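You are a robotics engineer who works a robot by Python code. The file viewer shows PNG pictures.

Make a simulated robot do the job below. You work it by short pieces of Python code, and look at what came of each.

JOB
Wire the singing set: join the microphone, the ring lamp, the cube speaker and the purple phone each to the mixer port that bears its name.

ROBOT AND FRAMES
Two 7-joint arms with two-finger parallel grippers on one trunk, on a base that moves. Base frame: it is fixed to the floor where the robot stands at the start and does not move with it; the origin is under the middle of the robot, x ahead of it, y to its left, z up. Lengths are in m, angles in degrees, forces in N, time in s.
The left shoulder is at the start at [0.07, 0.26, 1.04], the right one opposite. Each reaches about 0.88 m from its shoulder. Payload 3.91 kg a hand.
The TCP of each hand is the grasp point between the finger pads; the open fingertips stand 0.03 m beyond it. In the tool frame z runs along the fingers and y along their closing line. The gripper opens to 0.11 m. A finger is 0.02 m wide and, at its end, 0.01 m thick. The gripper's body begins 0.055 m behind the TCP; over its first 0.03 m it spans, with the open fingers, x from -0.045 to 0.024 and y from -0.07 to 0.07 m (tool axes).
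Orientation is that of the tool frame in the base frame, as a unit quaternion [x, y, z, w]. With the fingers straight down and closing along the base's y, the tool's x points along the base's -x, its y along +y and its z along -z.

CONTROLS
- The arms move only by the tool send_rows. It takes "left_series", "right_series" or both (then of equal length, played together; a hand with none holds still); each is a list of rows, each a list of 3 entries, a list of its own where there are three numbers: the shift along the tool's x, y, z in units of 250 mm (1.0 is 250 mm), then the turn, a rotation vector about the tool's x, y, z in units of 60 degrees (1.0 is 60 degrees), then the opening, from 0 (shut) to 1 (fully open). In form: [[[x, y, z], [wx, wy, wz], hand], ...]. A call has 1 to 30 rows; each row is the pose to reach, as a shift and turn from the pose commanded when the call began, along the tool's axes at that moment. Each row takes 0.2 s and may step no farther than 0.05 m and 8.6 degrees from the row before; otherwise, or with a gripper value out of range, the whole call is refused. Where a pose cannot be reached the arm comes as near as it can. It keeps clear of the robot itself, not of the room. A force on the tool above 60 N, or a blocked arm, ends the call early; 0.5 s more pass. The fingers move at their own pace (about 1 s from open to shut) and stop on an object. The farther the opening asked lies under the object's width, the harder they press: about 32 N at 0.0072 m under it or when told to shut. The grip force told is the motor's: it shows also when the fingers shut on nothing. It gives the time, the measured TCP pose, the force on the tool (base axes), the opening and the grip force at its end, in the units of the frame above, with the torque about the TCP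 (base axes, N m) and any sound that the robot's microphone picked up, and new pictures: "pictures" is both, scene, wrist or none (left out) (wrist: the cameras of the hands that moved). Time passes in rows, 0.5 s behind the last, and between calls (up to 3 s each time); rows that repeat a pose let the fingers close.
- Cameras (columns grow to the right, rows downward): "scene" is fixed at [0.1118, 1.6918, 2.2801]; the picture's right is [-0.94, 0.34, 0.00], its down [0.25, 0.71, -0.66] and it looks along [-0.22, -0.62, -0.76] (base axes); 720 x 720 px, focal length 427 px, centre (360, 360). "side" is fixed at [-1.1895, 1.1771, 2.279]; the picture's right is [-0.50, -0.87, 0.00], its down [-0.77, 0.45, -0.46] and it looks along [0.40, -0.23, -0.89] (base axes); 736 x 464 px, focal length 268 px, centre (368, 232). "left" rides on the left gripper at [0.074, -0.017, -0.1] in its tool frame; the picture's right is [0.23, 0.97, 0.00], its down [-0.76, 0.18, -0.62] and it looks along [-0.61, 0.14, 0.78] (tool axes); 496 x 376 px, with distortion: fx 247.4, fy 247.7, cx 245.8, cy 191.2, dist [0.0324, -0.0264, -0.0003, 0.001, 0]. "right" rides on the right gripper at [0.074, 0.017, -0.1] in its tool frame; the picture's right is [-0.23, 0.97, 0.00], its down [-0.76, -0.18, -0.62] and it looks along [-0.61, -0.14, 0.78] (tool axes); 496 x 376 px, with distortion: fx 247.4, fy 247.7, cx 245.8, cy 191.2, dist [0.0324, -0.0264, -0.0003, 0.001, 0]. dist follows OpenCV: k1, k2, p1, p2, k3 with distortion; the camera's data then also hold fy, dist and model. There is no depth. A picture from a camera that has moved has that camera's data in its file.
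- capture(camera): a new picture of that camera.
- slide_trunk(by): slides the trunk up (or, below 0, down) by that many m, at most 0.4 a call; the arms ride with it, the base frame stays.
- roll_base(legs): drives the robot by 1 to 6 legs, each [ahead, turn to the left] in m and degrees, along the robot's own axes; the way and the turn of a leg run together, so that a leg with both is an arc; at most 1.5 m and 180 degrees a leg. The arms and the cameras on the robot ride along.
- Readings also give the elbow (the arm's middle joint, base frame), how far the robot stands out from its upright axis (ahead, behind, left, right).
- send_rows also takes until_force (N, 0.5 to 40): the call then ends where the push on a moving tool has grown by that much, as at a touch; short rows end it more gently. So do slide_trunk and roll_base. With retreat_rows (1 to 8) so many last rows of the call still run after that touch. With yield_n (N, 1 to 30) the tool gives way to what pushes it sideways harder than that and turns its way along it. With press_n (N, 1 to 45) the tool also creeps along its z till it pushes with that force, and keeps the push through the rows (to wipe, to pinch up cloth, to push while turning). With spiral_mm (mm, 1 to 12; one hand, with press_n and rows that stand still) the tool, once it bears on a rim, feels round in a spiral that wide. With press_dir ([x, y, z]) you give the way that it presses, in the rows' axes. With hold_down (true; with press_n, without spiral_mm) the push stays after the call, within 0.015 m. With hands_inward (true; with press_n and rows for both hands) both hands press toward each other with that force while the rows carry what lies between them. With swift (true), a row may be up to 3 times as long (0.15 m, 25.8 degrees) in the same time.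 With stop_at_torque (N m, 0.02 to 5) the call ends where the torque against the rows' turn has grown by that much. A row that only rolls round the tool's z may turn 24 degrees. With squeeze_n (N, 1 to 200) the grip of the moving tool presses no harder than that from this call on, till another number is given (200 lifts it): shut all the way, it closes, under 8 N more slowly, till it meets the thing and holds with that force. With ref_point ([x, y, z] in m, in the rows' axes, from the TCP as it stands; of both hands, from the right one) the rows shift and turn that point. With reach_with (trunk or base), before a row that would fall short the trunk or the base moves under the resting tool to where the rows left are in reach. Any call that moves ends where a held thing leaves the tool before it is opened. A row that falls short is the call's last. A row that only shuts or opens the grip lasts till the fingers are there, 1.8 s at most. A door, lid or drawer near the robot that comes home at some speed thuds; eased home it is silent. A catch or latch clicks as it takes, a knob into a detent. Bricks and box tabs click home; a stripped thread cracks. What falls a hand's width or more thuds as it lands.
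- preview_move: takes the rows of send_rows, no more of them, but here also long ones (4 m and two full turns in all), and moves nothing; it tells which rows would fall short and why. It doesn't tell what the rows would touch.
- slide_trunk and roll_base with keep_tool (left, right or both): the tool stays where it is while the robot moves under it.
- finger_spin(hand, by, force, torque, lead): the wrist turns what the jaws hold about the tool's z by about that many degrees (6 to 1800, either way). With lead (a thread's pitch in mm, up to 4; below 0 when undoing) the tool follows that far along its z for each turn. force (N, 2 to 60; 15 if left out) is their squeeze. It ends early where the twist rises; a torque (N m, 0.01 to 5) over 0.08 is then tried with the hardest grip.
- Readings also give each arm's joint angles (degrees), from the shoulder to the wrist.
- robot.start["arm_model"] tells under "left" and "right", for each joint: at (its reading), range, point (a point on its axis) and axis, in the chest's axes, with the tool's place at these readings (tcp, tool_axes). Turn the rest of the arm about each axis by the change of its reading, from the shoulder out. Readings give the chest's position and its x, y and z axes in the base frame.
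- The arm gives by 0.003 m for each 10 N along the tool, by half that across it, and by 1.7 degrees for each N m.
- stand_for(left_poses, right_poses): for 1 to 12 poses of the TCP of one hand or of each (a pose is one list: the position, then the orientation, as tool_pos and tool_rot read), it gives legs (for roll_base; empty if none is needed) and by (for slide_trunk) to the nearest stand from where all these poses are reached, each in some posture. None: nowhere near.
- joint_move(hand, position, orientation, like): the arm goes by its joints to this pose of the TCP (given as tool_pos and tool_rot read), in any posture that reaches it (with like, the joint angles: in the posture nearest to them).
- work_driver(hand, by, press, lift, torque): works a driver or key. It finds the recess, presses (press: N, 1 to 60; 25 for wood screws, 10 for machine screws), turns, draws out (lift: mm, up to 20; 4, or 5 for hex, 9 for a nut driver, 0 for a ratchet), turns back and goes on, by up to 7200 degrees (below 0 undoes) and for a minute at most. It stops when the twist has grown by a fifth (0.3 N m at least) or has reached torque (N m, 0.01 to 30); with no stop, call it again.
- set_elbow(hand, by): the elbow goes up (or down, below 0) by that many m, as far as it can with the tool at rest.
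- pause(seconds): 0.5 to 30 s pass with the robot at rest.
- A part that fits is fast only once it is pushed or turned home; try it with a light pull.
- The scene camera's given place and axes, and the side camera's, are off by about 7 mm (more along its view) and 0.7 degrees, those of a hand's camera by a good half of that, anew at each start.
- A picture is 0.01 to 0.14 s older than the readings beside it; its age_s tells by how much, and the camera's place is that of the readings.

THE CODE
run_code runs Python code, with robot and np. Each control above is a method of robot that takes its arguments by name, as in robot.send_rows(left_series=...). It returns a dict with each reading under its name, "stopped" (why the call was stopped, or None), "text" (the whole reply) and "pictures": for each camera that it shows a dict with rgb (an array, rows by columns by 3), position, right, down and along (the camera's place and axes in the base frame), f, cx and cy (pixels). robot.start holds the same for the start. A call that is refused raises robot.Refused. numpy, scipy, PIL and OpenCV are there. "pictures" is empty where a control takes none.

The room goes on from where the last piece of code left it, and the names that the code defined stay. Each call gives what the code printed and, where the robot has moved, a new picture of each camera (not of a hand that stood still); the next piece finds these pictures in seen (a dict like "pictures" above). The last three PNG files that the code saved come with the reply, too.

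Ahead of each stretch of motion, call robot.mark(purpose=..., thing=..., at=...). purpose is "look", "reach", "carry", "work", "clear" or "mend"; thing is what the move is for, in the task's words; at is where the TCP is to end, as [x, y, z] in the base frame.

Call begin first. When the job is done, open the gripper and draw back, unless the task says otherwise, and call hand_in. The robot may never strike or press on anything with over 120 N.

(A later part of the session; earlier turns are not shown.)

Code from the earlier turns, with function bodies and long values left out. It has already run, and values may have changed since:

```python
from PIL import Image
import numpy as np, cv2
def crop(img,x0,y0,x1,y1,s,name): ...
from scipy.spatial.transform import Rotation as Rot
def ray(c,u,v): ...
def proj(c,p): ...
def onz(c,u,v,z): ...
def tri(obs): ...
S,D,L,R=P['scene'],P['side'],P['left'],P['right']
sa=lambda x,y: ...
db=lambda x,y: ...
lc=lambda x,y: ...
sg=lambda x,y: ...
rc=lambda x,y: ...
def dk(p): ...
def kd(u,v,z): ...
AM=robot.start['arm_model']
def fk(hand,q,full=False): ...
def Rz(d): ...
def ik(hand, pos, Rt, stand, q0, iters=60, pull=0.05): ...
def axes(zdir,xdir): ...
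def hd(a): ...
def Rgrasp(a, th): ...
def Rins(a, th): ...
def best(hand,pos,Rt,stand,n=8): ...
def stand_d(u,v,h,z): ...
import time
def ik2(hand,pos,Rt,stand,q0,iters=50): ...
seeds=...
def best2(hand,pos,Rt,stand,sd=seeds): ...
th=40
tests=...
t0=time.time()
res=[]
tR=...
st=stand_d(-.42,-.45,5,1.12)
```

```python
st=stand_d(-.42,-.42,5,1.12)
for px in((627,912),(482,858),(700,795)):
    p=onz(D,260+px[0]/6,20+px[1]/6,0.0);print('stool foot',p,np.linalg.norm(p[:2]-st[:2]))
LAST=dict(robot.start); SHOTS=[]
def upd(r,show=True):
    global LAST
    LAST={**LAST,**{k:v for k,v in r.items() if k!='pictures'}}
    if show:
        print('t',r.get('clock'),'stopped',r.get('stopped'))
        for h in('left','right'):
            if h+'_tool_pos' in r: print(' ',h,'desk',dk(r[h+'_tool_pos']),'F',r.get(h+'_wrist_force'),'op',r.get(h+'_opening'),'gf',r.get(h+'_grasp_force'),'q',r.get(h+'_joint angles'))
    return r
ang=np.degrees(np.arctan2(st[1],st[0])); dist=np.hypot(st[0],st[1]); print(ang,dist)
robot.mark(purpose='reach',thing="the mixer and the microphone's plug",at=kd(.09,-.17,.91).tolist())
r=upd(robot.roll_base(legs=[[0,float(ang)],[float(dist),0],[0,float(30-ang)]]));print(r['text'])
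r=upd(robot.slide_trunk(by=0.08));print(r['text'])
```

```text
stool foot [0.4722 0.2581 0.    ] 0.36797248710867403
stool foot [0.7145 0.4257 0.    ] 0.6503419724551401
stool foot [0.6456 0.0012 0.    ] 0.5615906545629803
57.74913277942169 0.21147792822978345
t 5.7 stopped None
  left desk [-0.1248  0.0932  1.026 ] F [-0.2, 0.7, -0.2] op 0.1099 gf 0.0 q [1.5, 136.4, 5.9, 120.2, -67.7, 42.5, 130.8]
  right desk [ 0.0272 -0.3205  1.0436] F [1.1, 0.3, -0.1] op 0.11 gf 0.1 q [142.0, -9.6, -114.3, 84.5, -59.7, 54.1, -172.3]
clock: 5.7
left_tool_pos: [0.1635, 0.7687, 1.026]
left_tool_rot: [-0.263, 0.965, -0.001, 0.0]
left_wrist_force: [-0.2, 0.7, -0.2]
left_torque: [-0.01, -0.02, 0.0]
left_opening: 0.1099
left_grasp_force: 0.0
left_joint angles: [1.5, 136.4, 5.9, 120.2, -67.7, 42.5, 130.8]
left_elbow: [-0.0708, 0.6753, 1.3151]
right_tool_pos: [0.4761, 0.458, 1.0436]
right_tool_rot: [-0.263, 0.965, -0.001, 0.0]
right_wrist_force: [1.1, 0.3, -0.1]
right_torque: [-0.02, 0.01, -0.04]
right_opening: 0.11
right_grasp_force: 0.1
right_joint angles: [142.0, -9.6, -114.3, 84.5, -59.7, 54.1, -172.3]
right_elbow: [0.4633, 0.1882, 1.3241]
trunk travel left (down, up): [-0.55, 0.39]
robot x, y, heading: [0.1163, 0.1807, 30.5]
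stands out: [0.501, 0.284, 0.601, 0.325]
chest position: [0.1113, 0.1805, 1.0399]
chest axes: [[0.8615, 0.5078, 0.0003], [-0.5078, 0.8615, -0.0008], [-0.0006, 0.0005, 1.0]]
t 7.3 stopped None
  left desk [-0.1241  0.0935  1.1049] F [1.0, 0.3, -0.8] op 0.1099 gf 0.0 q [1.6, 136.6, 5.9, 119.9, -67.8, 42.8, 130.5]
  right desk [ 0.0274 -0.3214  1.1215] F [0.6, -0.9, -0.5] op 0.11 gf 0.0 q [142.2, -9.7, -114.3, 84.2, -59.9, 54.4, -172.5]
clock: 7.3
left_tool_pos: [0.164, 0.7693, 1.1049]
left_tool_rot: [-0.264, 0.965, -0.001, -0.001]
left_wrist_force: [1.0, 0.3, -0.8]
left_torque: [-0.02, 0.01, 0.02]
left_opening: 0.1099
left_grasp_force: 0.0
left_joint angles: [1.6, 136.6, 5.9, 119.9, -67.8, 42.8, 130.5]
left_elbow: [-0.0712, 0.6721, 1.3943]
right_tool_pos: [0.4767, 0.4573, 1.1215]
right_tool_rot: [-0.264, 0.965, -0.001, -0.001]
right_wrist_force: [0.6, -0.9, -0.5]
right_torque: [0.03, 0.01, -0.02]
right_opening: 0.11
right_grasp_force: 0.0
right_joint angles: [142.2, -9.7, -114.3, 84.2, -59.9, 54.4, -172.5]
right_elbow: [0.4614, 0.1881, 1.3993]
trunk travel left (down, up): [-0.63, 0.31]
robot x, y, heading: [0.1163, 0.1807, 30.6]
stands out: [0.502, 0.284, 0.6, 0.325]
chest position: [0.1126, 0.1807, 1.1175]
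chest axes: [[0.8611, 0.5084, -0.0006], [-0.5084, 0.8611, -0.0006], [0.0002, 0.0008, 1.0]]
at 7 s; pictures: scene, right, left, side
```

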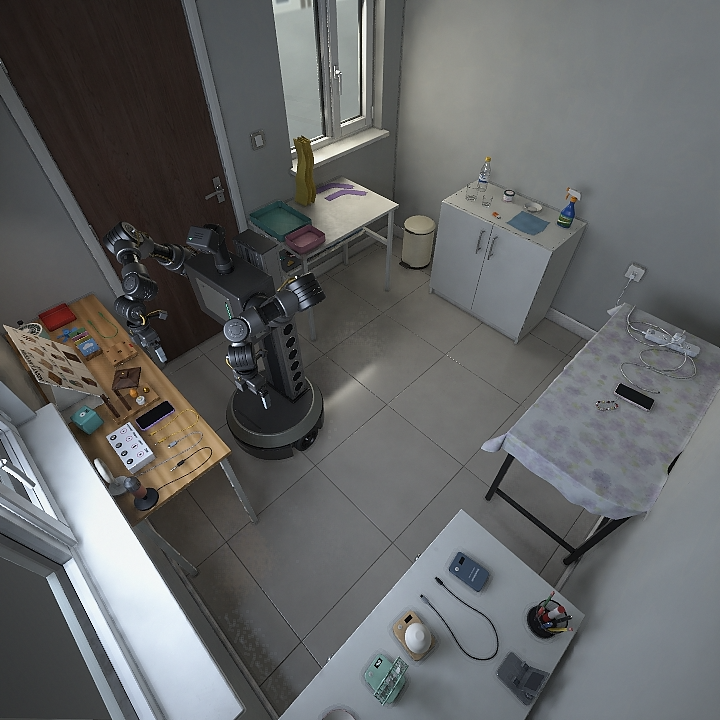

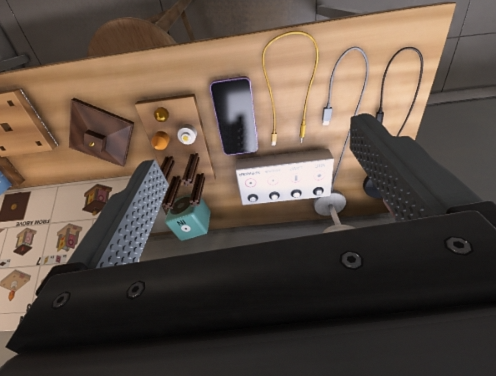

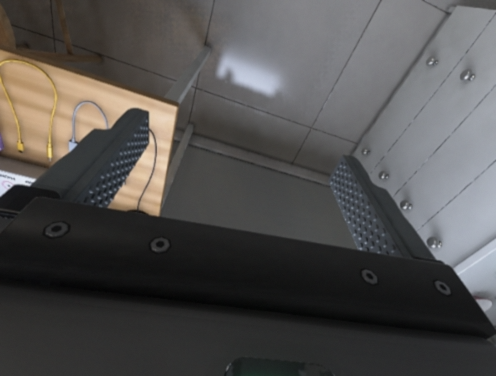

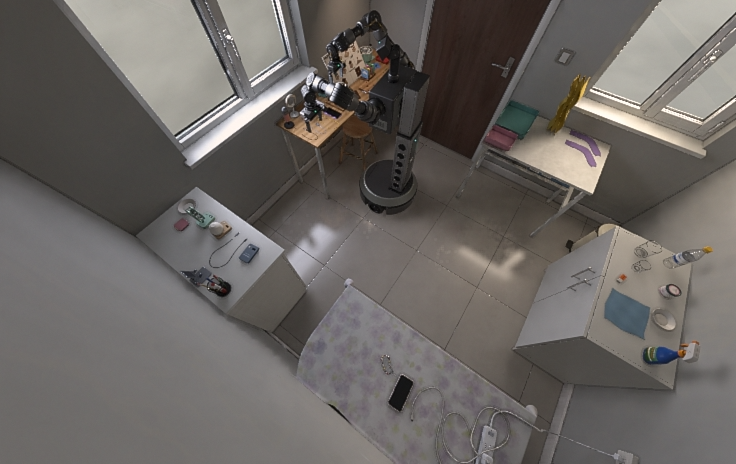

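```python
def shot(cam,name):
    r=robot.capture(camera=cam); c=dict(r['pictures'][cam]); 
    if cam in('left','right'):
        c['hand']=cam; c['tp']=np.array(r.get(cam+'_tool_pos',LAST[cam+'_tool_pos'])); c['tq']=np.array(r.get(cam+'_tool_rot',LAST[cam+'_tool_rot']))
    IM[name]=c; return c,r
IM={'L0':L,'R0':R,'S0':S,'D0':D}
c,r=shot('right','R1'); print(r.keys()); shot('left','L1')
def avg(cam,name,n=6):
    c,r=shot(cam,name); a=c['rgb'].astype(float)
    for i in range(n-1): a+=robot.capture(camera=cam)['pictures'][cam]['rgb']
    c['rgb']=(a/n+.5).astype(np.uint8); return c
c2=robot.capture(camera='right'); print(np.abs(c2['pictures']['right']['rgb'].astype(float)-c['rgb']).mean(), c2.get('clock'), c2['pictures']['right']['position'],c['position'])
im=Image.fromarray(c['rgb'][20:250,130:440]).resize((1240,920),Image.LANCZOS).rotate(180);im.save('a.png')
def stand_now():
    p=LAST['chest position'];a=LAST['chest axes'];return (p[0],p[1],np.degrees(np.arctan2(a[0][1],a[0][0])),p[2])
def wfk(hand,q):
    st=stand_now(); p,Rt,pts,ax=fk(hand,q,True); Rb=Rz(st[2]); o=np.array([st[0],st[1],st[3]])
    return Rb@p+o,Rb@Rt,pts@Rb.T+o
hp=kd(.085,-.18,.92);hR=Rgrasp(0,40)
o=best2('left',hp,hR,stand_now());
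for m,q in o: print(m,np.round(q))
q0=np.array(LAST['left_joint angles']);q1=o[0][1]
for s in np.linspace(0,1,9):
    p,Rt,pts=wfk('left',q0+(q1-q0)*s);print(dk(p),dk(pts[3]),dk(p+Rt@[.074,-.017,-.1]))
```

```text
dict_keys(['stopped', 'text', 'taken', 'pictures'])
3.5509001086707848 None [0.4052 0.4356 1.2227] [0.4052 0.4356 1.2227]
7.942787752846613 [ 112.   23. -123.  136.  -73.  -50.   18.]
7.941817385463565 [ 112.   23. -123.  136.  -73.  -50.   18.]
7.941680001806105 [ 112.   23. -123.  136.  -73.  -50.   18.]
7.939369724633082 [ 112.   23. -123.  136.  -73.  -50.   18.]
[-0.1235  0.0929  1.1055] [-0.3771  0.1059  1.3956] [-0.1956  0.069   1.2055]
[-0.1485  0.1419  1.0382] [-0.4294  0.166   1.3168] [-0.2351  0.1336  1.1288]
[-0.1427  0.1392  0.9542] [-0.4372  0.2068  1.2229] [-0.2377  0.1543  1.035 ]
[-0.1073  0.0923  0.8826] [-0.3986  0.2258  1.1372] [-0.2012  0.1367  0.9532]
[-0.0584  0.019   0.8405] [-0.3239  0.2217  1.0802] [-0.1378  0.0924  0.9042]
[-0.0123 -0.0593  0.8291] [-0.2316  0.1949  1.0647] [-0.0656  0.0327  0.8958]
[ 0.0246 -0.1238  0.8407] [-0.1433  0.1471  1.0925] [-0.0017 -0.0339  0.9243]
[ 0.0554 -0.1642  0.8702] [-0.0785  0.0816  1.1552] [ 0.0409 -0.1012  0.9779]
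[ 0.085 -0.18   0.92 ] [-0.0498  0.0025  1.2375] [ 0.056 -0.163  1.041]
at 7 s; pictures: a.png
```

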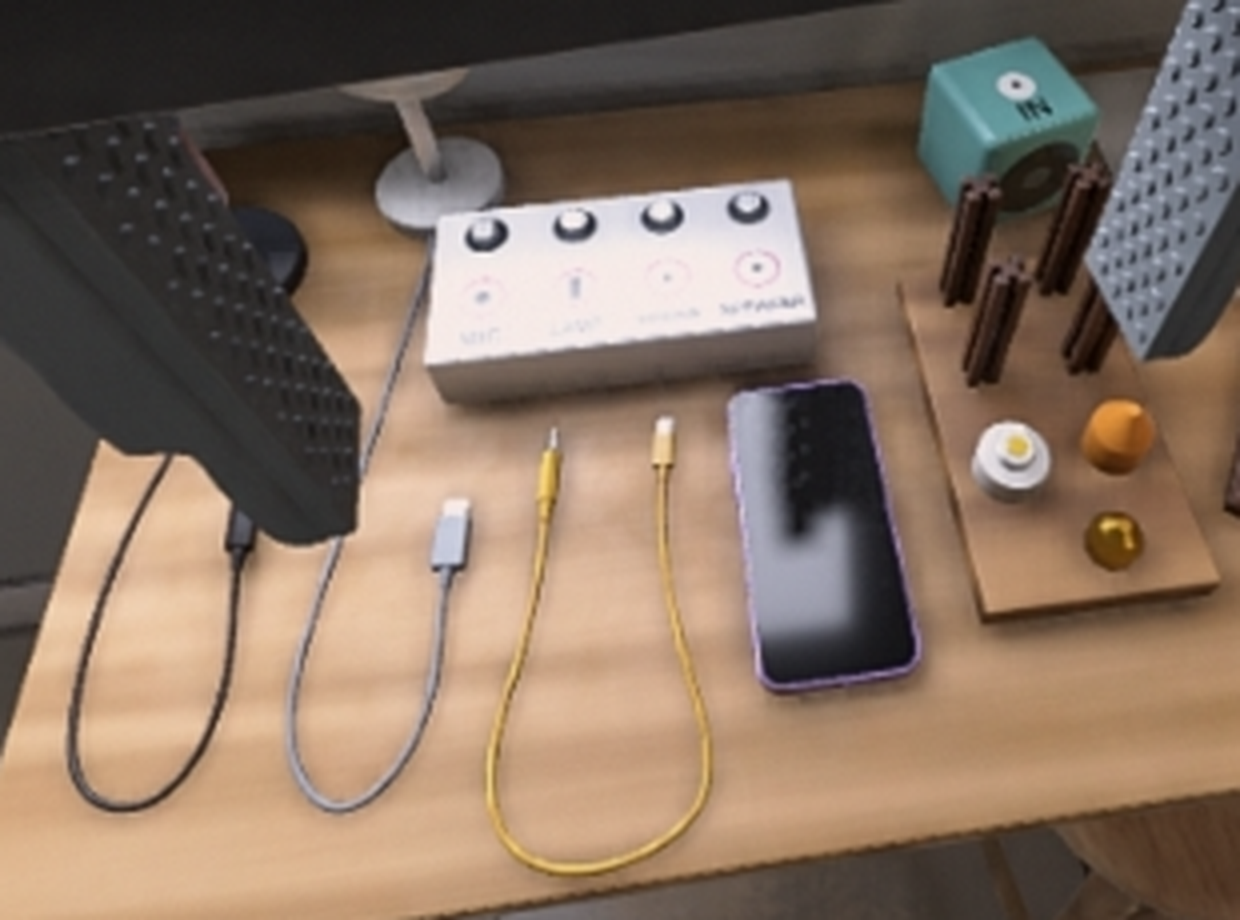

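```python
hp=kd(.12,-.14,.885);hR=Rgrasp(0,40)
o=best2('left',hp,hR,stand_now());
for m,q in o: print(m,np.round(q))
q0=np.array(LAST['left_joint angles']);q1=o[0][1]
for s in np.linspace(0,1,9):
    p,Rt,pts=wfk('left',q0+(q1-q0)*s);print(dk(p),dk(pts[3]),dk(p+Rt@[.074,-.017,-.1]))
def cur(hand): return np.array(LAST[hand+'_tool_pos']),Rot.from_quat(LAST[hand+'_tool_rot']).as_matrix()
def path(p0,R0,wps,step=0.035,dang=7.5):
    out=[]
    for w in wps:
        p1,R1=w[0],w[1]; stp=w[2] if len(w)>2 else step
        rv=Rot.from_matrix(R1@R0.T).as_rotvec()
        n=int(max(1,np.ceil(np.linalg.norm(p1-p0)/stp),np.ceil(np.degrees(np.linalg.norm(rv))/dang)))
        for i in range(1,n+1): out.append((p0+(p1-p0)*i/n,Rot.from_rotvec(rv*i/n).as_matrix()@R0))
        p0,R0=p1,R1
    return out
def torows(p0,R0,poses,op):
    ops=op if hasattr(op,'__len__') else [op]*len(poses)
    return [[(R0.T@(p-p0)/0.25).tolist(),(np.degrees(Rot.from_matrix(R0.T@Rm).as_rotvec())/60).tolist(),float(o)] for (p,Rm),o in zip(poses,ops)]
p0,R0=cur('left')
print(np.degrees(Rot.from_matrix(R0.T@hR).as_rotvec()))
ps=path(p0,R0,[(hp,hR)]);print(len(ps))
print(robot.preview_move(left_series=torows(p0,R0,ps,1))['text'])
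```

```text
16.616668470314963 [  92.   41. -102.  126.  -67.  -54.  -18.]
16.26501253152867 [  92.   41. -101.  126.  -68.  -54.  -18.]
16.11472362030996 [  91.   41. -101.  126.  -68.  -54.  -18.]
16.06618787621953 [  91.   41. -101.  126.  -68.  -54.  -18.]
[-0.1235  0.0929  1.1055] [-0.3771  0.1059  1.3956] [-0.1956  0.069   1.2055]
[-0.138   0.1464  1.0525] [-0.4226  0.1579  1.3308] [-0.2269  0.14    1.141 ]
[-0.1339  0.1651  0.9829] [-0.4381  0.1964  1.253 ] [-0.2311  0.1807  1.0609]
[-0.1068  0.1494  0.914 ] [-0.4209  0.2198  1.1753] [-0.2024  0.1907  0.9842]
[-0.0618  0.1058  0.8611] [-0.3741  0.2269  1.1109] [-0.1443  0.1721  0.9287]
[-0.0089  0.0446  0.8326] [-0.3059  0.2176  1.07  ] [-0.0685  0.1274  0.9058]
[ 0.0422 -0.0226  0.8295] [-0.2278  0.1923  1.0586] [0.0076 0.0593 0.9181]
[ 0.0858 -0.0861  0.8483] [-0.1523  0.1522  1.0773] [ 0.0651 -0.0276  0.9574]
[ 0.12  -0.14   0.885] [-0.091   0.0993  1.1218] [ 0.091 -0.123  1.006]
[  74.0851    3.494  -158.3821]
24
left hand would fall short: row 6, 7, 8, 9, 10, 11, 12, 13, 14, 15, 16, 17, 18, 19, 20, 21, 22, 23, 24 (row 6: joint 5, 7 at its end (1 is at the shoulder); short by 0.015 m and 6.0 degrees; another posture of the arm reaches the last pose; with reach_with the robot looks for a place from which the rows are in reach)
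at 7 s; pictures: scene, side
```

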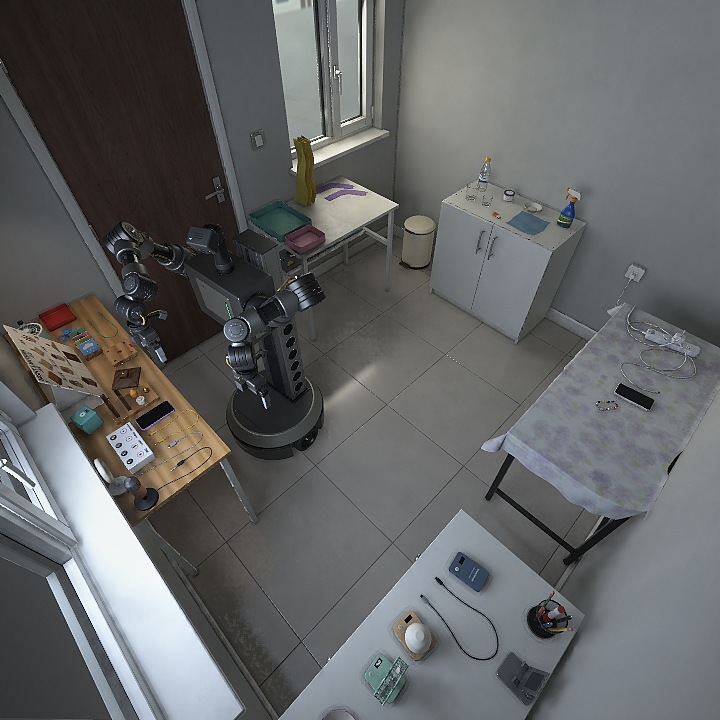

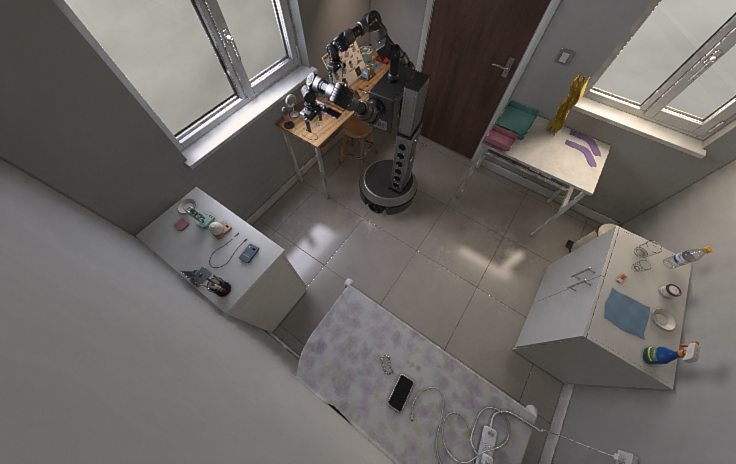

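```python
def quat(Rm): return Rot.from_matrix(Rm).as_quat().tolist()
robot.mark(purpose='reach',thing="the plugs of the microphone and the ring lamp",at=hp.tolist())
try:
    r=upd(robot.joint_move(hand='left',position=hp.tolist(),orientation=quat(hR),like=[85,44,-93,126,-65,-56,-25]))
    c=avg('left','L2'); Image.fromarray(c['rgb']).resize((1488,1128),Image.LANCZOS).save('a.png')
except robot.Refused as e: print('refused',e)
```

```text
t 11.0 stopped None
  left desk [ 0.1193 -0.1405  0.885 ] F [0.2, -0.2, -0.4] op 0.1099 gf 0.0 q [91.5, 40.7, -101.0, 126.3, -68.0, -53.9, -17.4]
  right desk [ 0.0269 -0.3228  1.1243] F [0.4, -0.2, 0.1] op 0.11 gf 0.1 q [142.2, -9.6, -114.2, 84.3, -60.0, 54.3, -172.6]
at 11 s; pictures: scene, left, side, a.png
```

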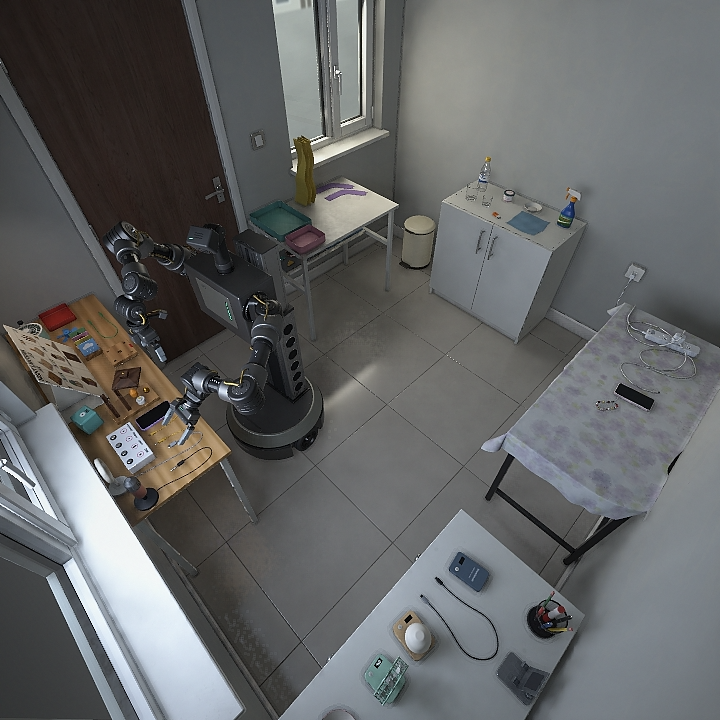

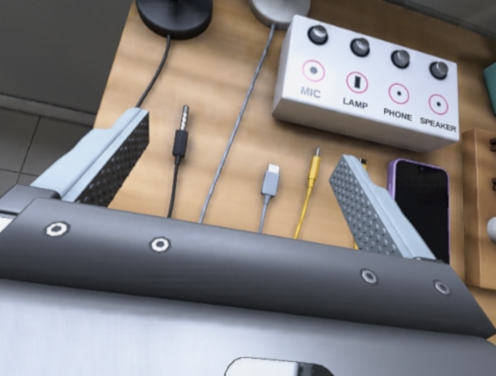

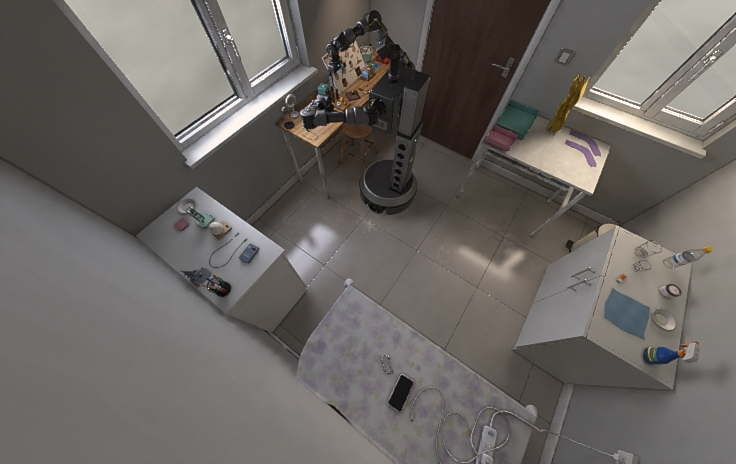

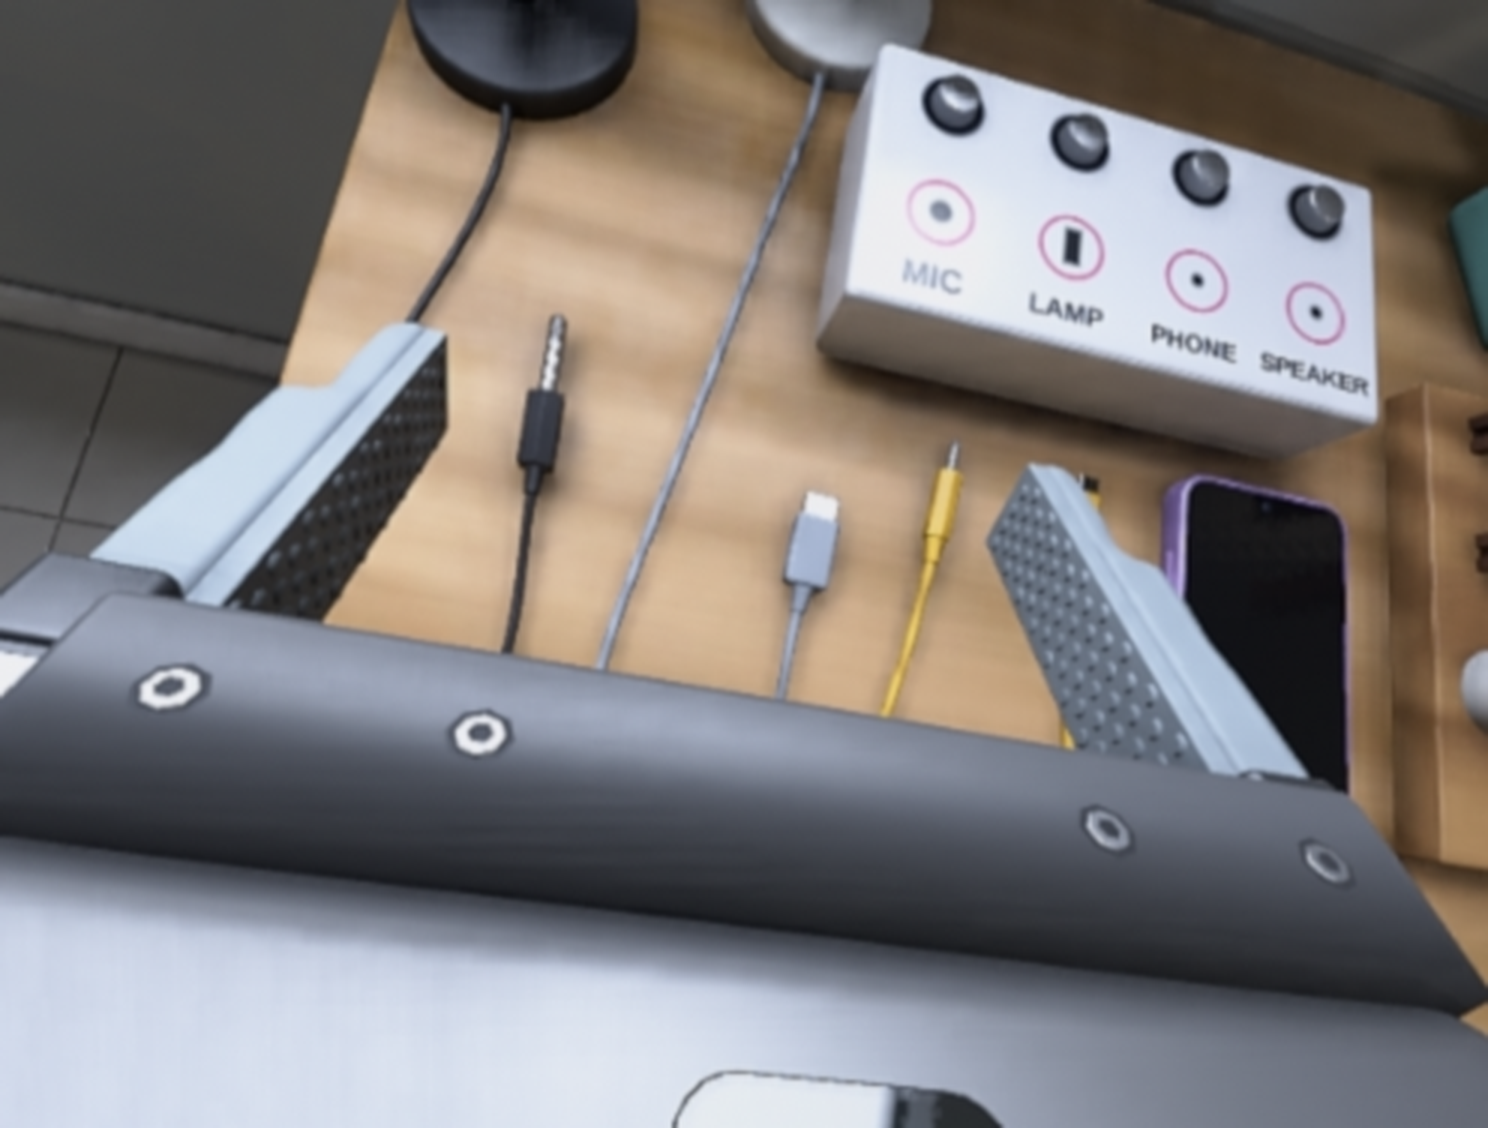

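```python
def zoom(c,boxes,s,name,gam=1.0,grid=True):
    from PIL import ImageDraw
    ims=[]
    for (x0,y0,x1,y1) in boxes:
        a=c['rgb'][y0:y1,x0:x1].astype(float)/255; a=(a**gam*255).astype(np.uint8)
        im=Image.fromarray(a).resize((int((x1-x0)*s),int((y1-y0)*s)),Image.BICUBIC)
        if grid:
            d=ImageDraw.Draw(im); stp=5 if s>=14 else 10 if s>=5 else 20
            for x in range((x0//stp+1)*stp,x1,stp):
                d.line([((x-x0)*s,0),((x-x0)*s,8)],fill=(255,0,0)); d.text(((x-x0)*s+2,8),str(x),fill=(255,0,0))
            for y in range((y0//stp+1)*stp,y1,stp):
                d.line([(0,(y-y0)*s),(8,(y-y0)*s)],fill=(255,0,0)); d.text((10,(y-y0)*s-5),str(y),fill=(255,0,0))
        ims.append(im)
    W=sum(i.width for i in ims)+10*(len(ims)-1);H=max(i.height for i in ims);o=Image.new('RGB',(W,H));x=0
    for i in ims:o.paste(i,(x,0));x+=i.width+10
    o.save(name)
c=avg('left','L2',12)
zoom(c,[(340,65,375,100),(255,158,290,208)],18,'a.png',0.7)
zoom(c,[(120,95,200,175),(315,145,375,205)],10,'b.png',0.7)
c=avg('right','R2',8); Image.fromarray(c['rgb'][0:250,130:496]).resize((1464,1000),Image.LANCZOS).save('c.png')
```

```text
at 11 s; pictures: a.png, b.png, c.png
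```

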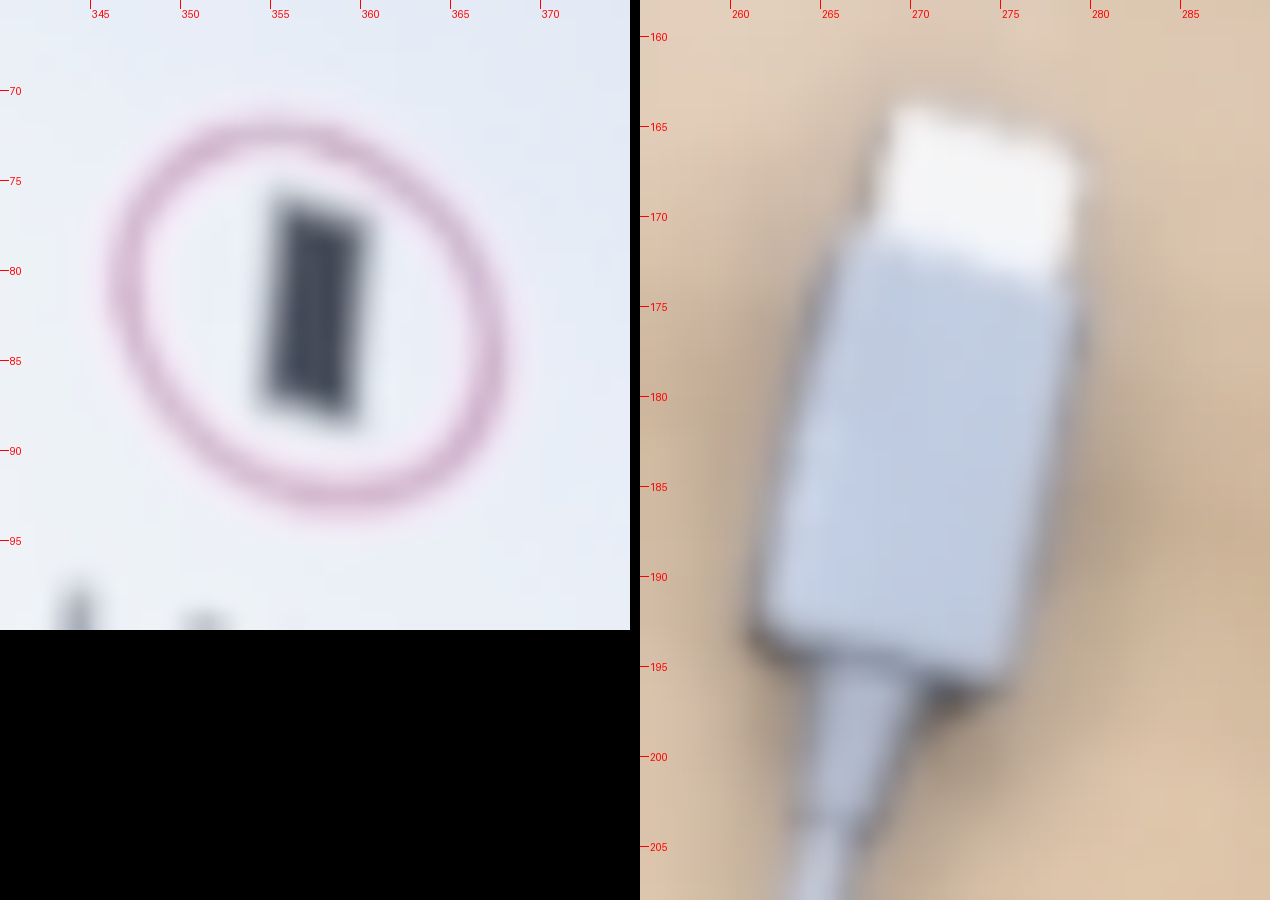

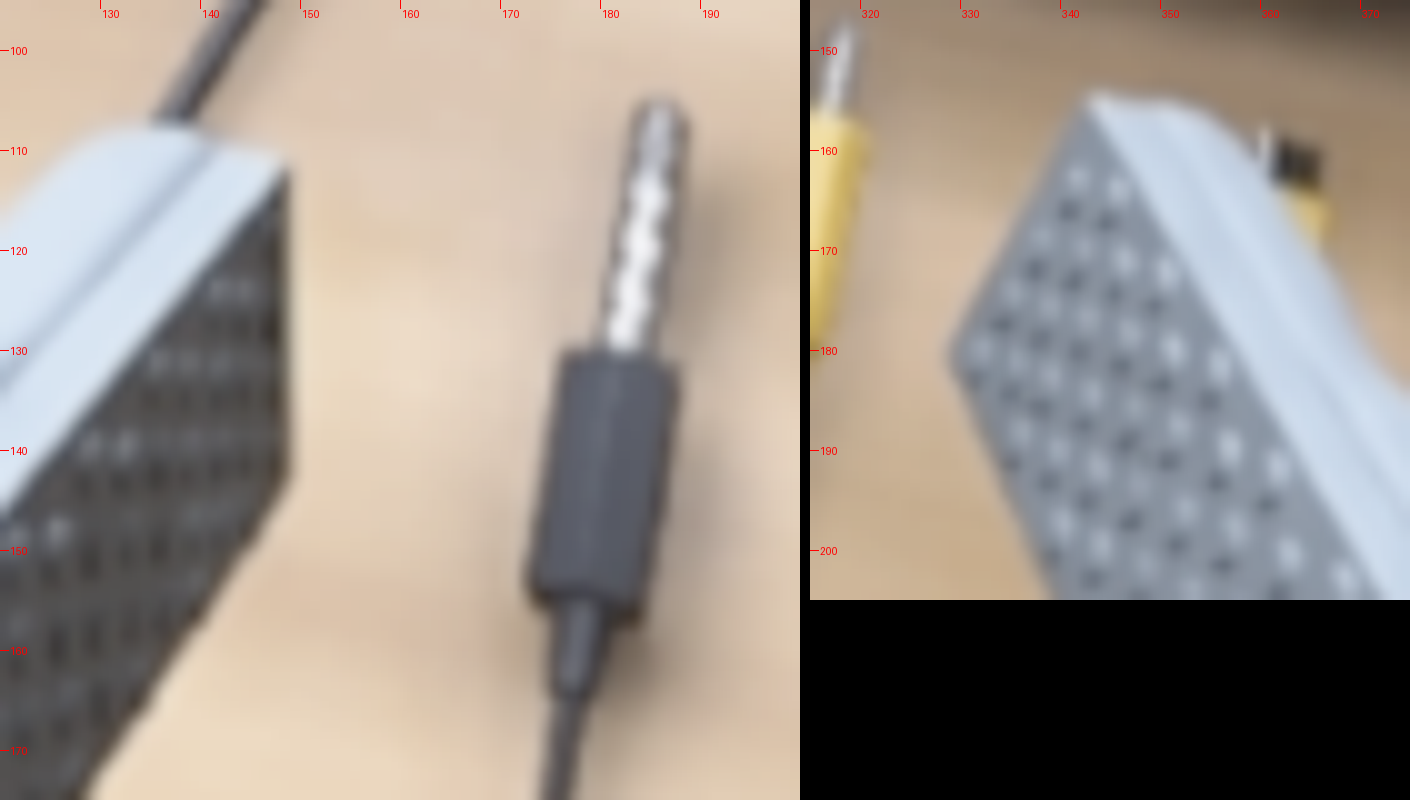

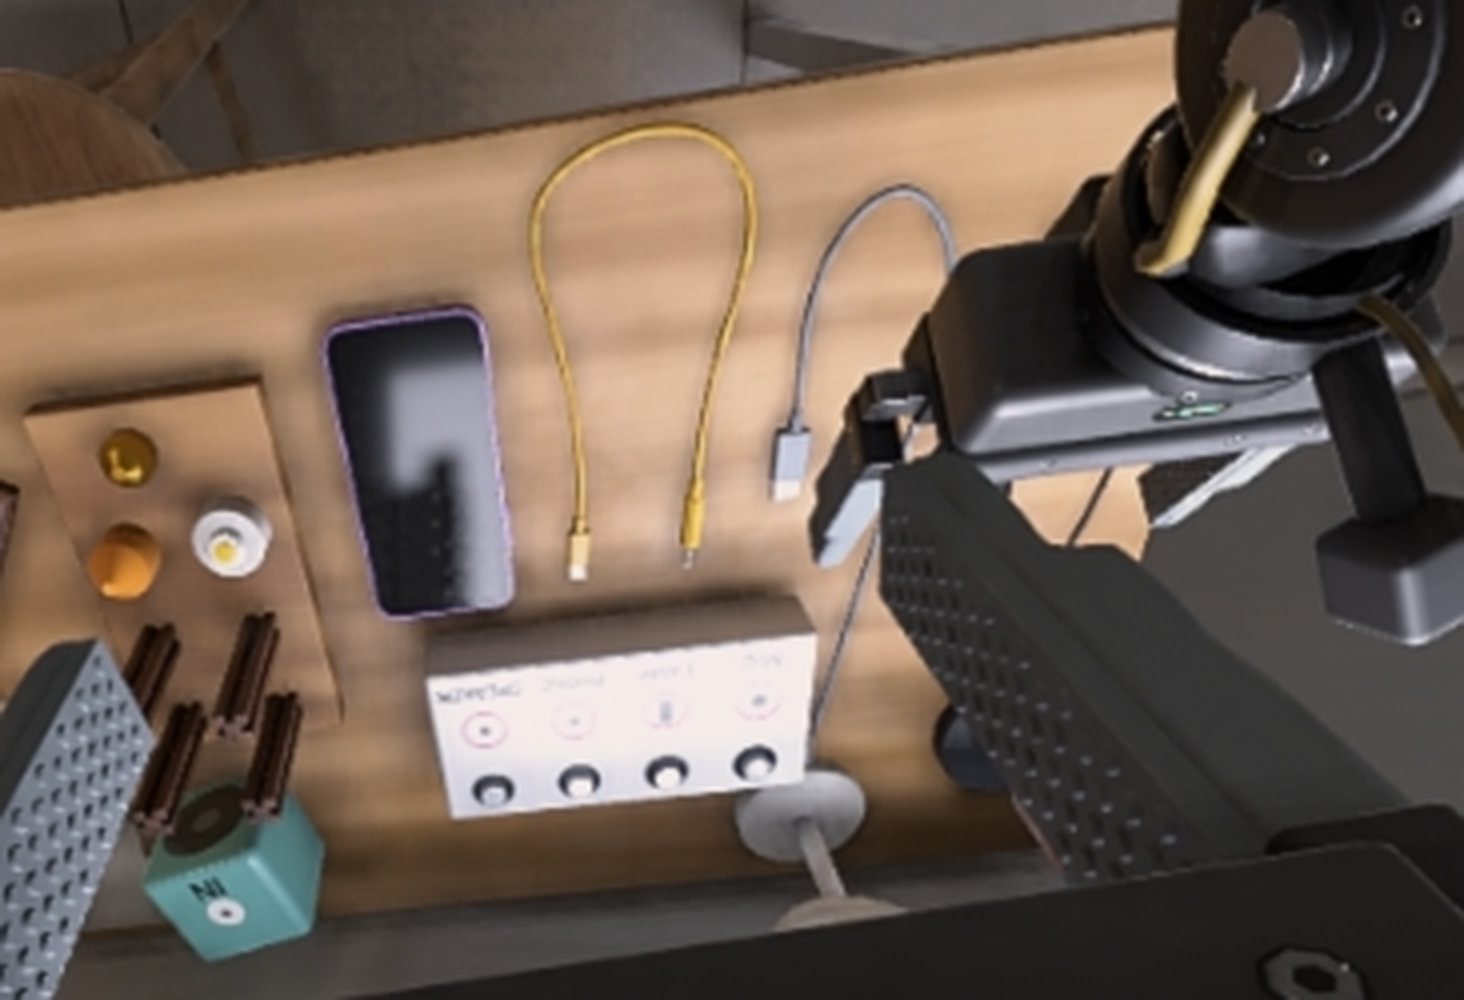

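```python
for n,h in(('L0','left'),('R0','right')):
    IM[n]=dict(IM[n]);IM[n].update(hand=h,tp=np.array(robot.start[h+'_tool_pos']),tq=np.array(robot.start[h+'_tool_rot']))
def mount(c):
    Rt=Rot.from_quat(c['tq']).as_matrix()
    return Rt.T@(c['position']-c['tp']),Rt.T@np.c_[c['right'],c['down'],c['along']]
for n in('L0','L1','L2','R0','R1','R2'):
    t,Rm=mount(IM[n]);print(n,t,Rm.T.ravel())
for n in('L2','R2'):
    c=IM[n];Rt=Rot.from_quat(c['tq']).as_matrix()
    print(n,[np.round(proj(c,c['tp']+Rt@[x,y,.03]),1).tolist() for y in(-.055,.055) for x in(.01,-.01)])
zoom(IM['R2'],[(135,150,185,200),(335,105,385,165)],14,'a.png',0.6)
zoom(IM['R2'],[(230,140,345,210)],12,'b.png',2.0)
zoom(IM['L2'],[(268,8,468,158)],7,'c.png',1.0)
```

```text
L0 [ 0.0729 -0.0161 -0.0993] [ 0.2282  0.9736  0.002  -0.7623  0.1799 -0.6217 -0.6056  0.1404  0.7833]
L1 [ 0.0735 -0.0169 -0.1001] [ 0.2261  0.9742  0.0006 -0.7615  0.1771 -0.6235 -0.6075  0.1404  0.7819]
L2 [ 0.0742 -0.0182 -0.0996] [ 0.2262  0.974   0.0008 -0.7619  0.1775 -0.6229 -0.6069  0.1404  0.7823]
R0 [ 0.0724  0.0192 -0.1013] [-0.227   0.9739 -0.0001 -0.7625 -0.1778 -0.6221 -0.6058 -0.1411  0.783 ]
R1 [ 0.0728  0.0176 -0.101 ] [-0.2275  0.9738 -0.0007 -0.761  -0.1782 -0.6238 -0.6076 -0.1413  0.7815]
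R2 [ 0.0738  0.0179 -0.0989] [-0.2286  0.9735 -0.0015 -0.7606 -0.1795 -0.624  -0.6078 -0.1416  0.7815]
L2 [[153.5, 120.5], [153.5, 152.2], [339.8, 160.0], [325.8, 185.7]]
R2 [[152.1, 160.0], [166.2, 185.7], [339.6, 119.6], [339.5, 151.5]]
at 11 s; pictures: a.png, b.png, c.png
```

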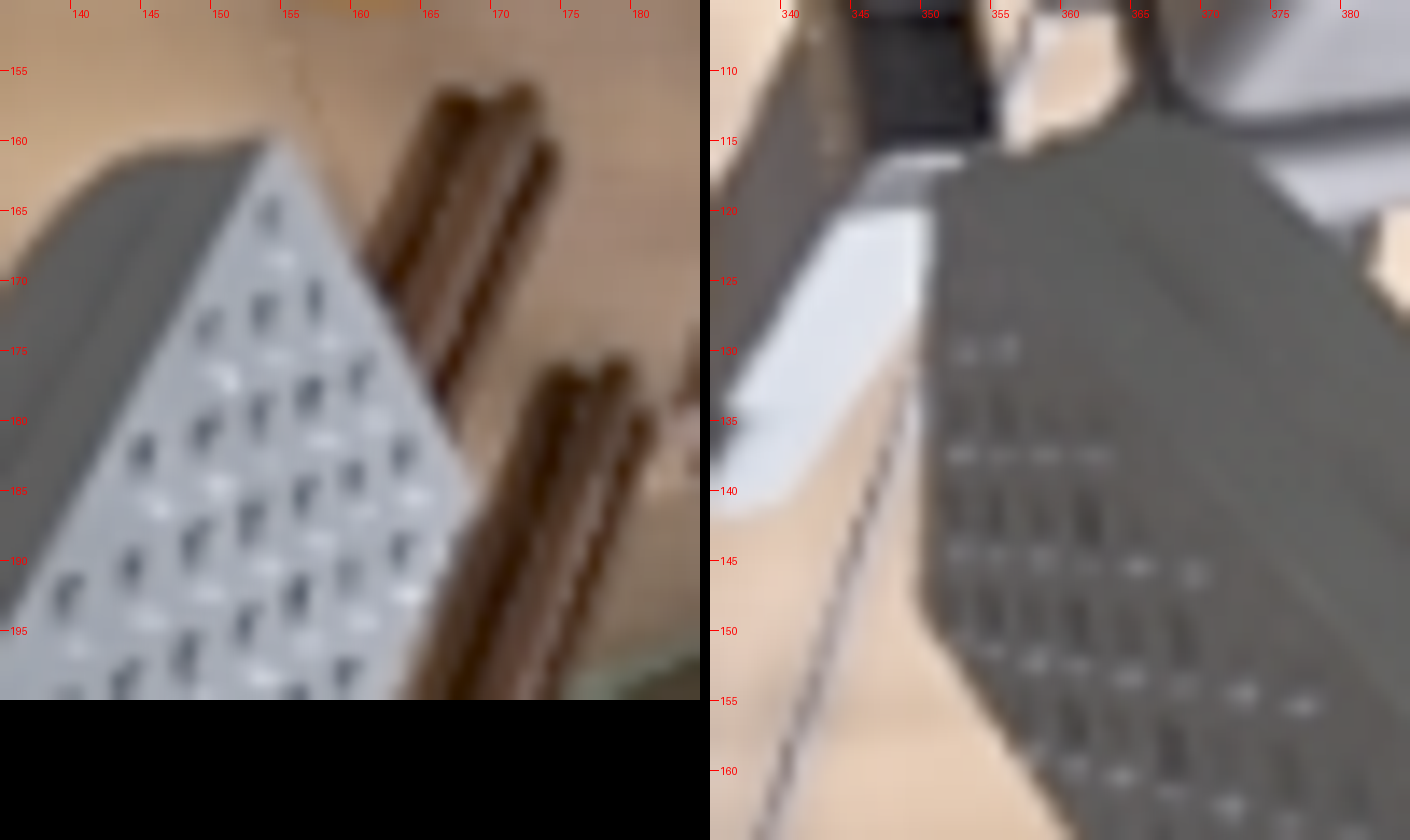

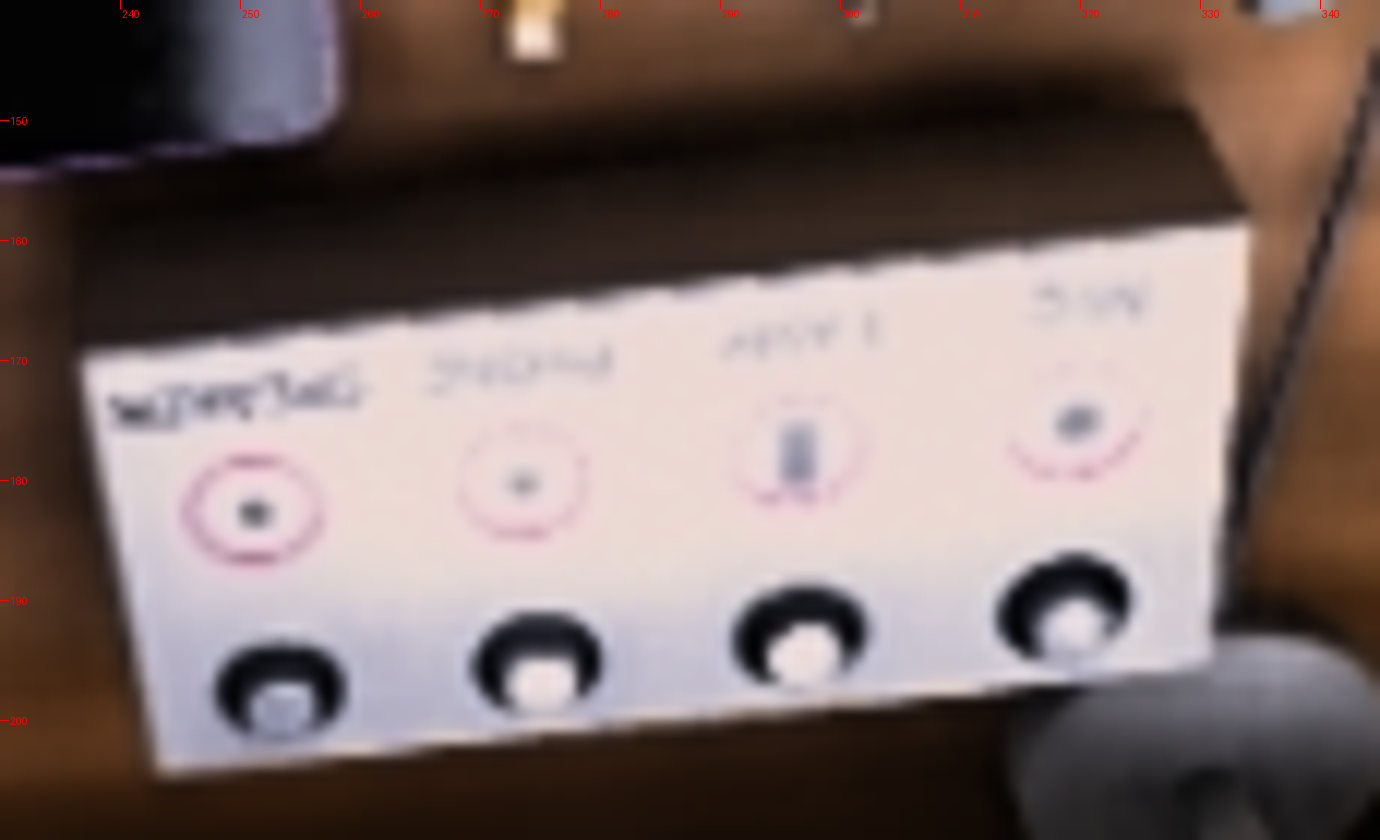

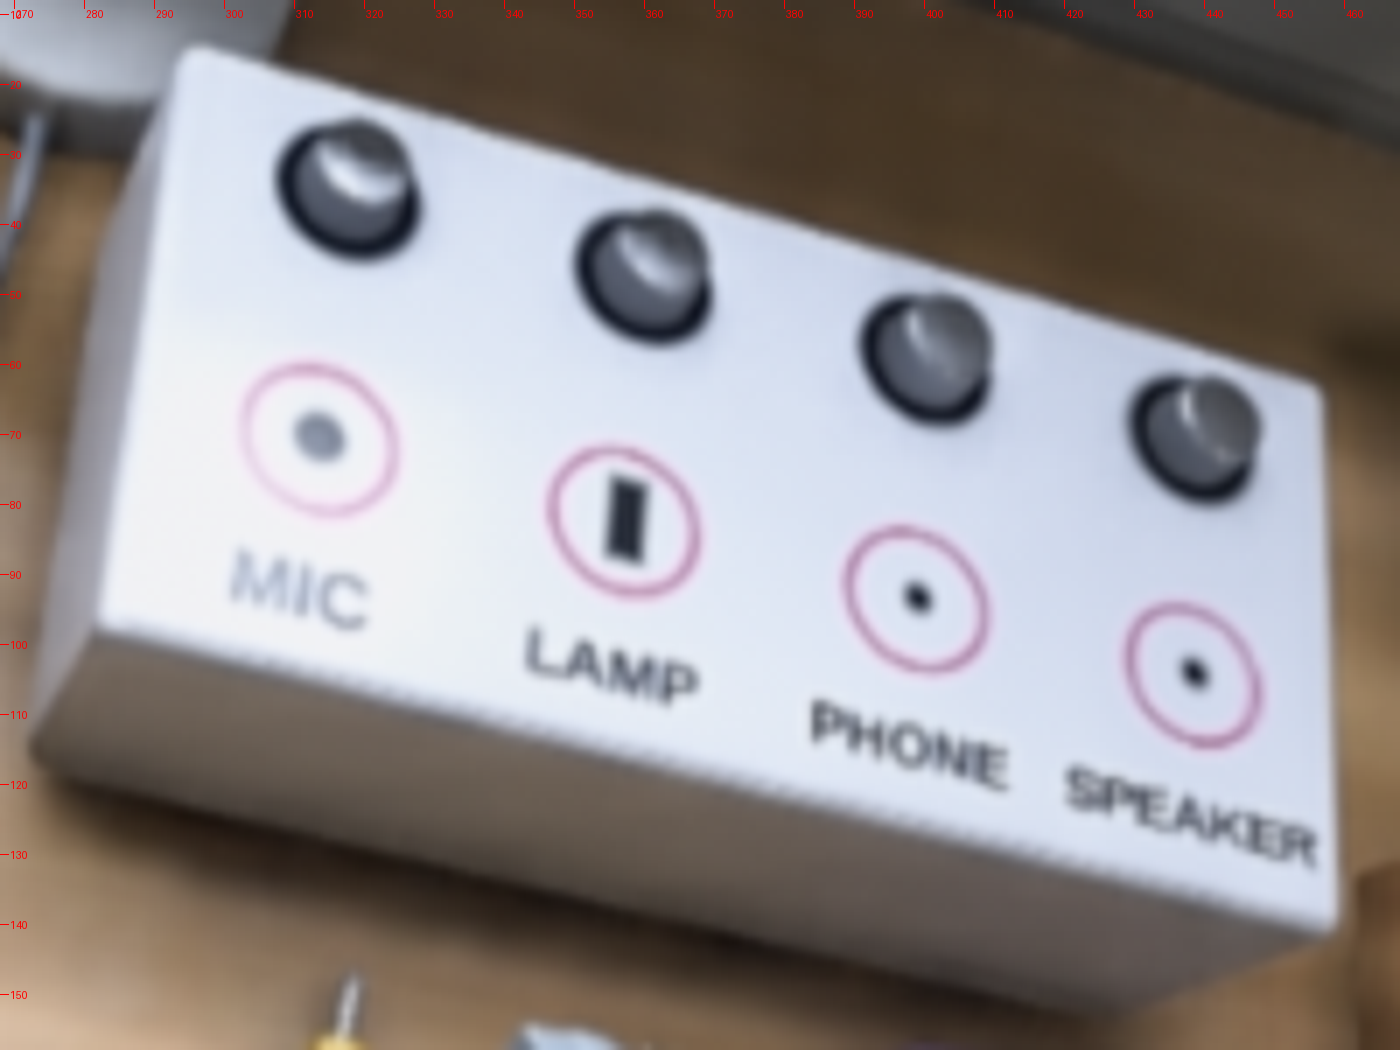

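```python
def blob(c,u,v,r=4,dark=True):
    g=c['rgb'].astype(float).mean(2)
    for it in range(3):
        yy,xx=np.mgrid[int(v-r-3):int(v+r+4),int(u-r-3):int(u+r+4)]
        w=g[yy,xx]; d=np.hypot(xx+.5-u,yy+.5-v); bg=np.median(w[(d>r)&(d<r+1.5)])
        a=(bg-w) if dark else (w-bg); a=np.where(d<=r,a,0); a=np.clip(a-0.2*a.max(),0,None)
        u,v=(a*(xx+.5)).sum()/a.sum(),(a*(yy+.5)).sum()/a.sum()
    return round(u,2),round(v,2)
OBS=[]  # (image, point, u, v, sigma)
for n,(u,v),r in zip(('P1','P2','P3','P4'),((313.7,70.4),(357.4,82.1),(399,93.4),(438.6,104.1)),(5.5,7.3,4,4)): OBS.append(('L2',n,*blob(IM['L2'],u,v,r),.3))
for n,(u,v),r in zip(('P1','P2','P3','P4'),((1077,422),(799,455),(523,484),(254,513)),(2.6,3.2,2.2,2.2)): OBS.append(('R2',n,*blob(IM['R2'],230+u/12,140+v/12,r),.3))
print(OBS)
zoom(IM['R2'],[(262,95,342,150)],14,'a.png',1.0)
zoom(IM['L0'],[(240,170,325,245)],14,'b.png',1.0)
zoom(IM['L1'],[(0,40,200,215)],6,'c.png',1.0)
```

```text
[('L2', 'P1', np.float64(313.79), np.float64(70.34), 0.3), ('L2', 'P2', np.float64(357.53), np.float64(82.29), 0.3), ('L2', 'P3', np.float64(399.16), np.float64(93.43), 0.3), ('L2', 'P4', np.float64(438.73), np.float64(104.2), 0.3), ('R2', 'P1', np.float64(319.82), np.float64(175.24), 0.3), ('R2', 'P2', np.float64(296.52), np.float64(178.3), 0.3), ('R2', 'P3', np.float64(273.67), np.float64(180.39), 0.3), ('R2', 'P4', np.float64(251.24), np.float64(182.86), 0.3)]
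at 11 s; pictures: a.png, b.png, c.png
```

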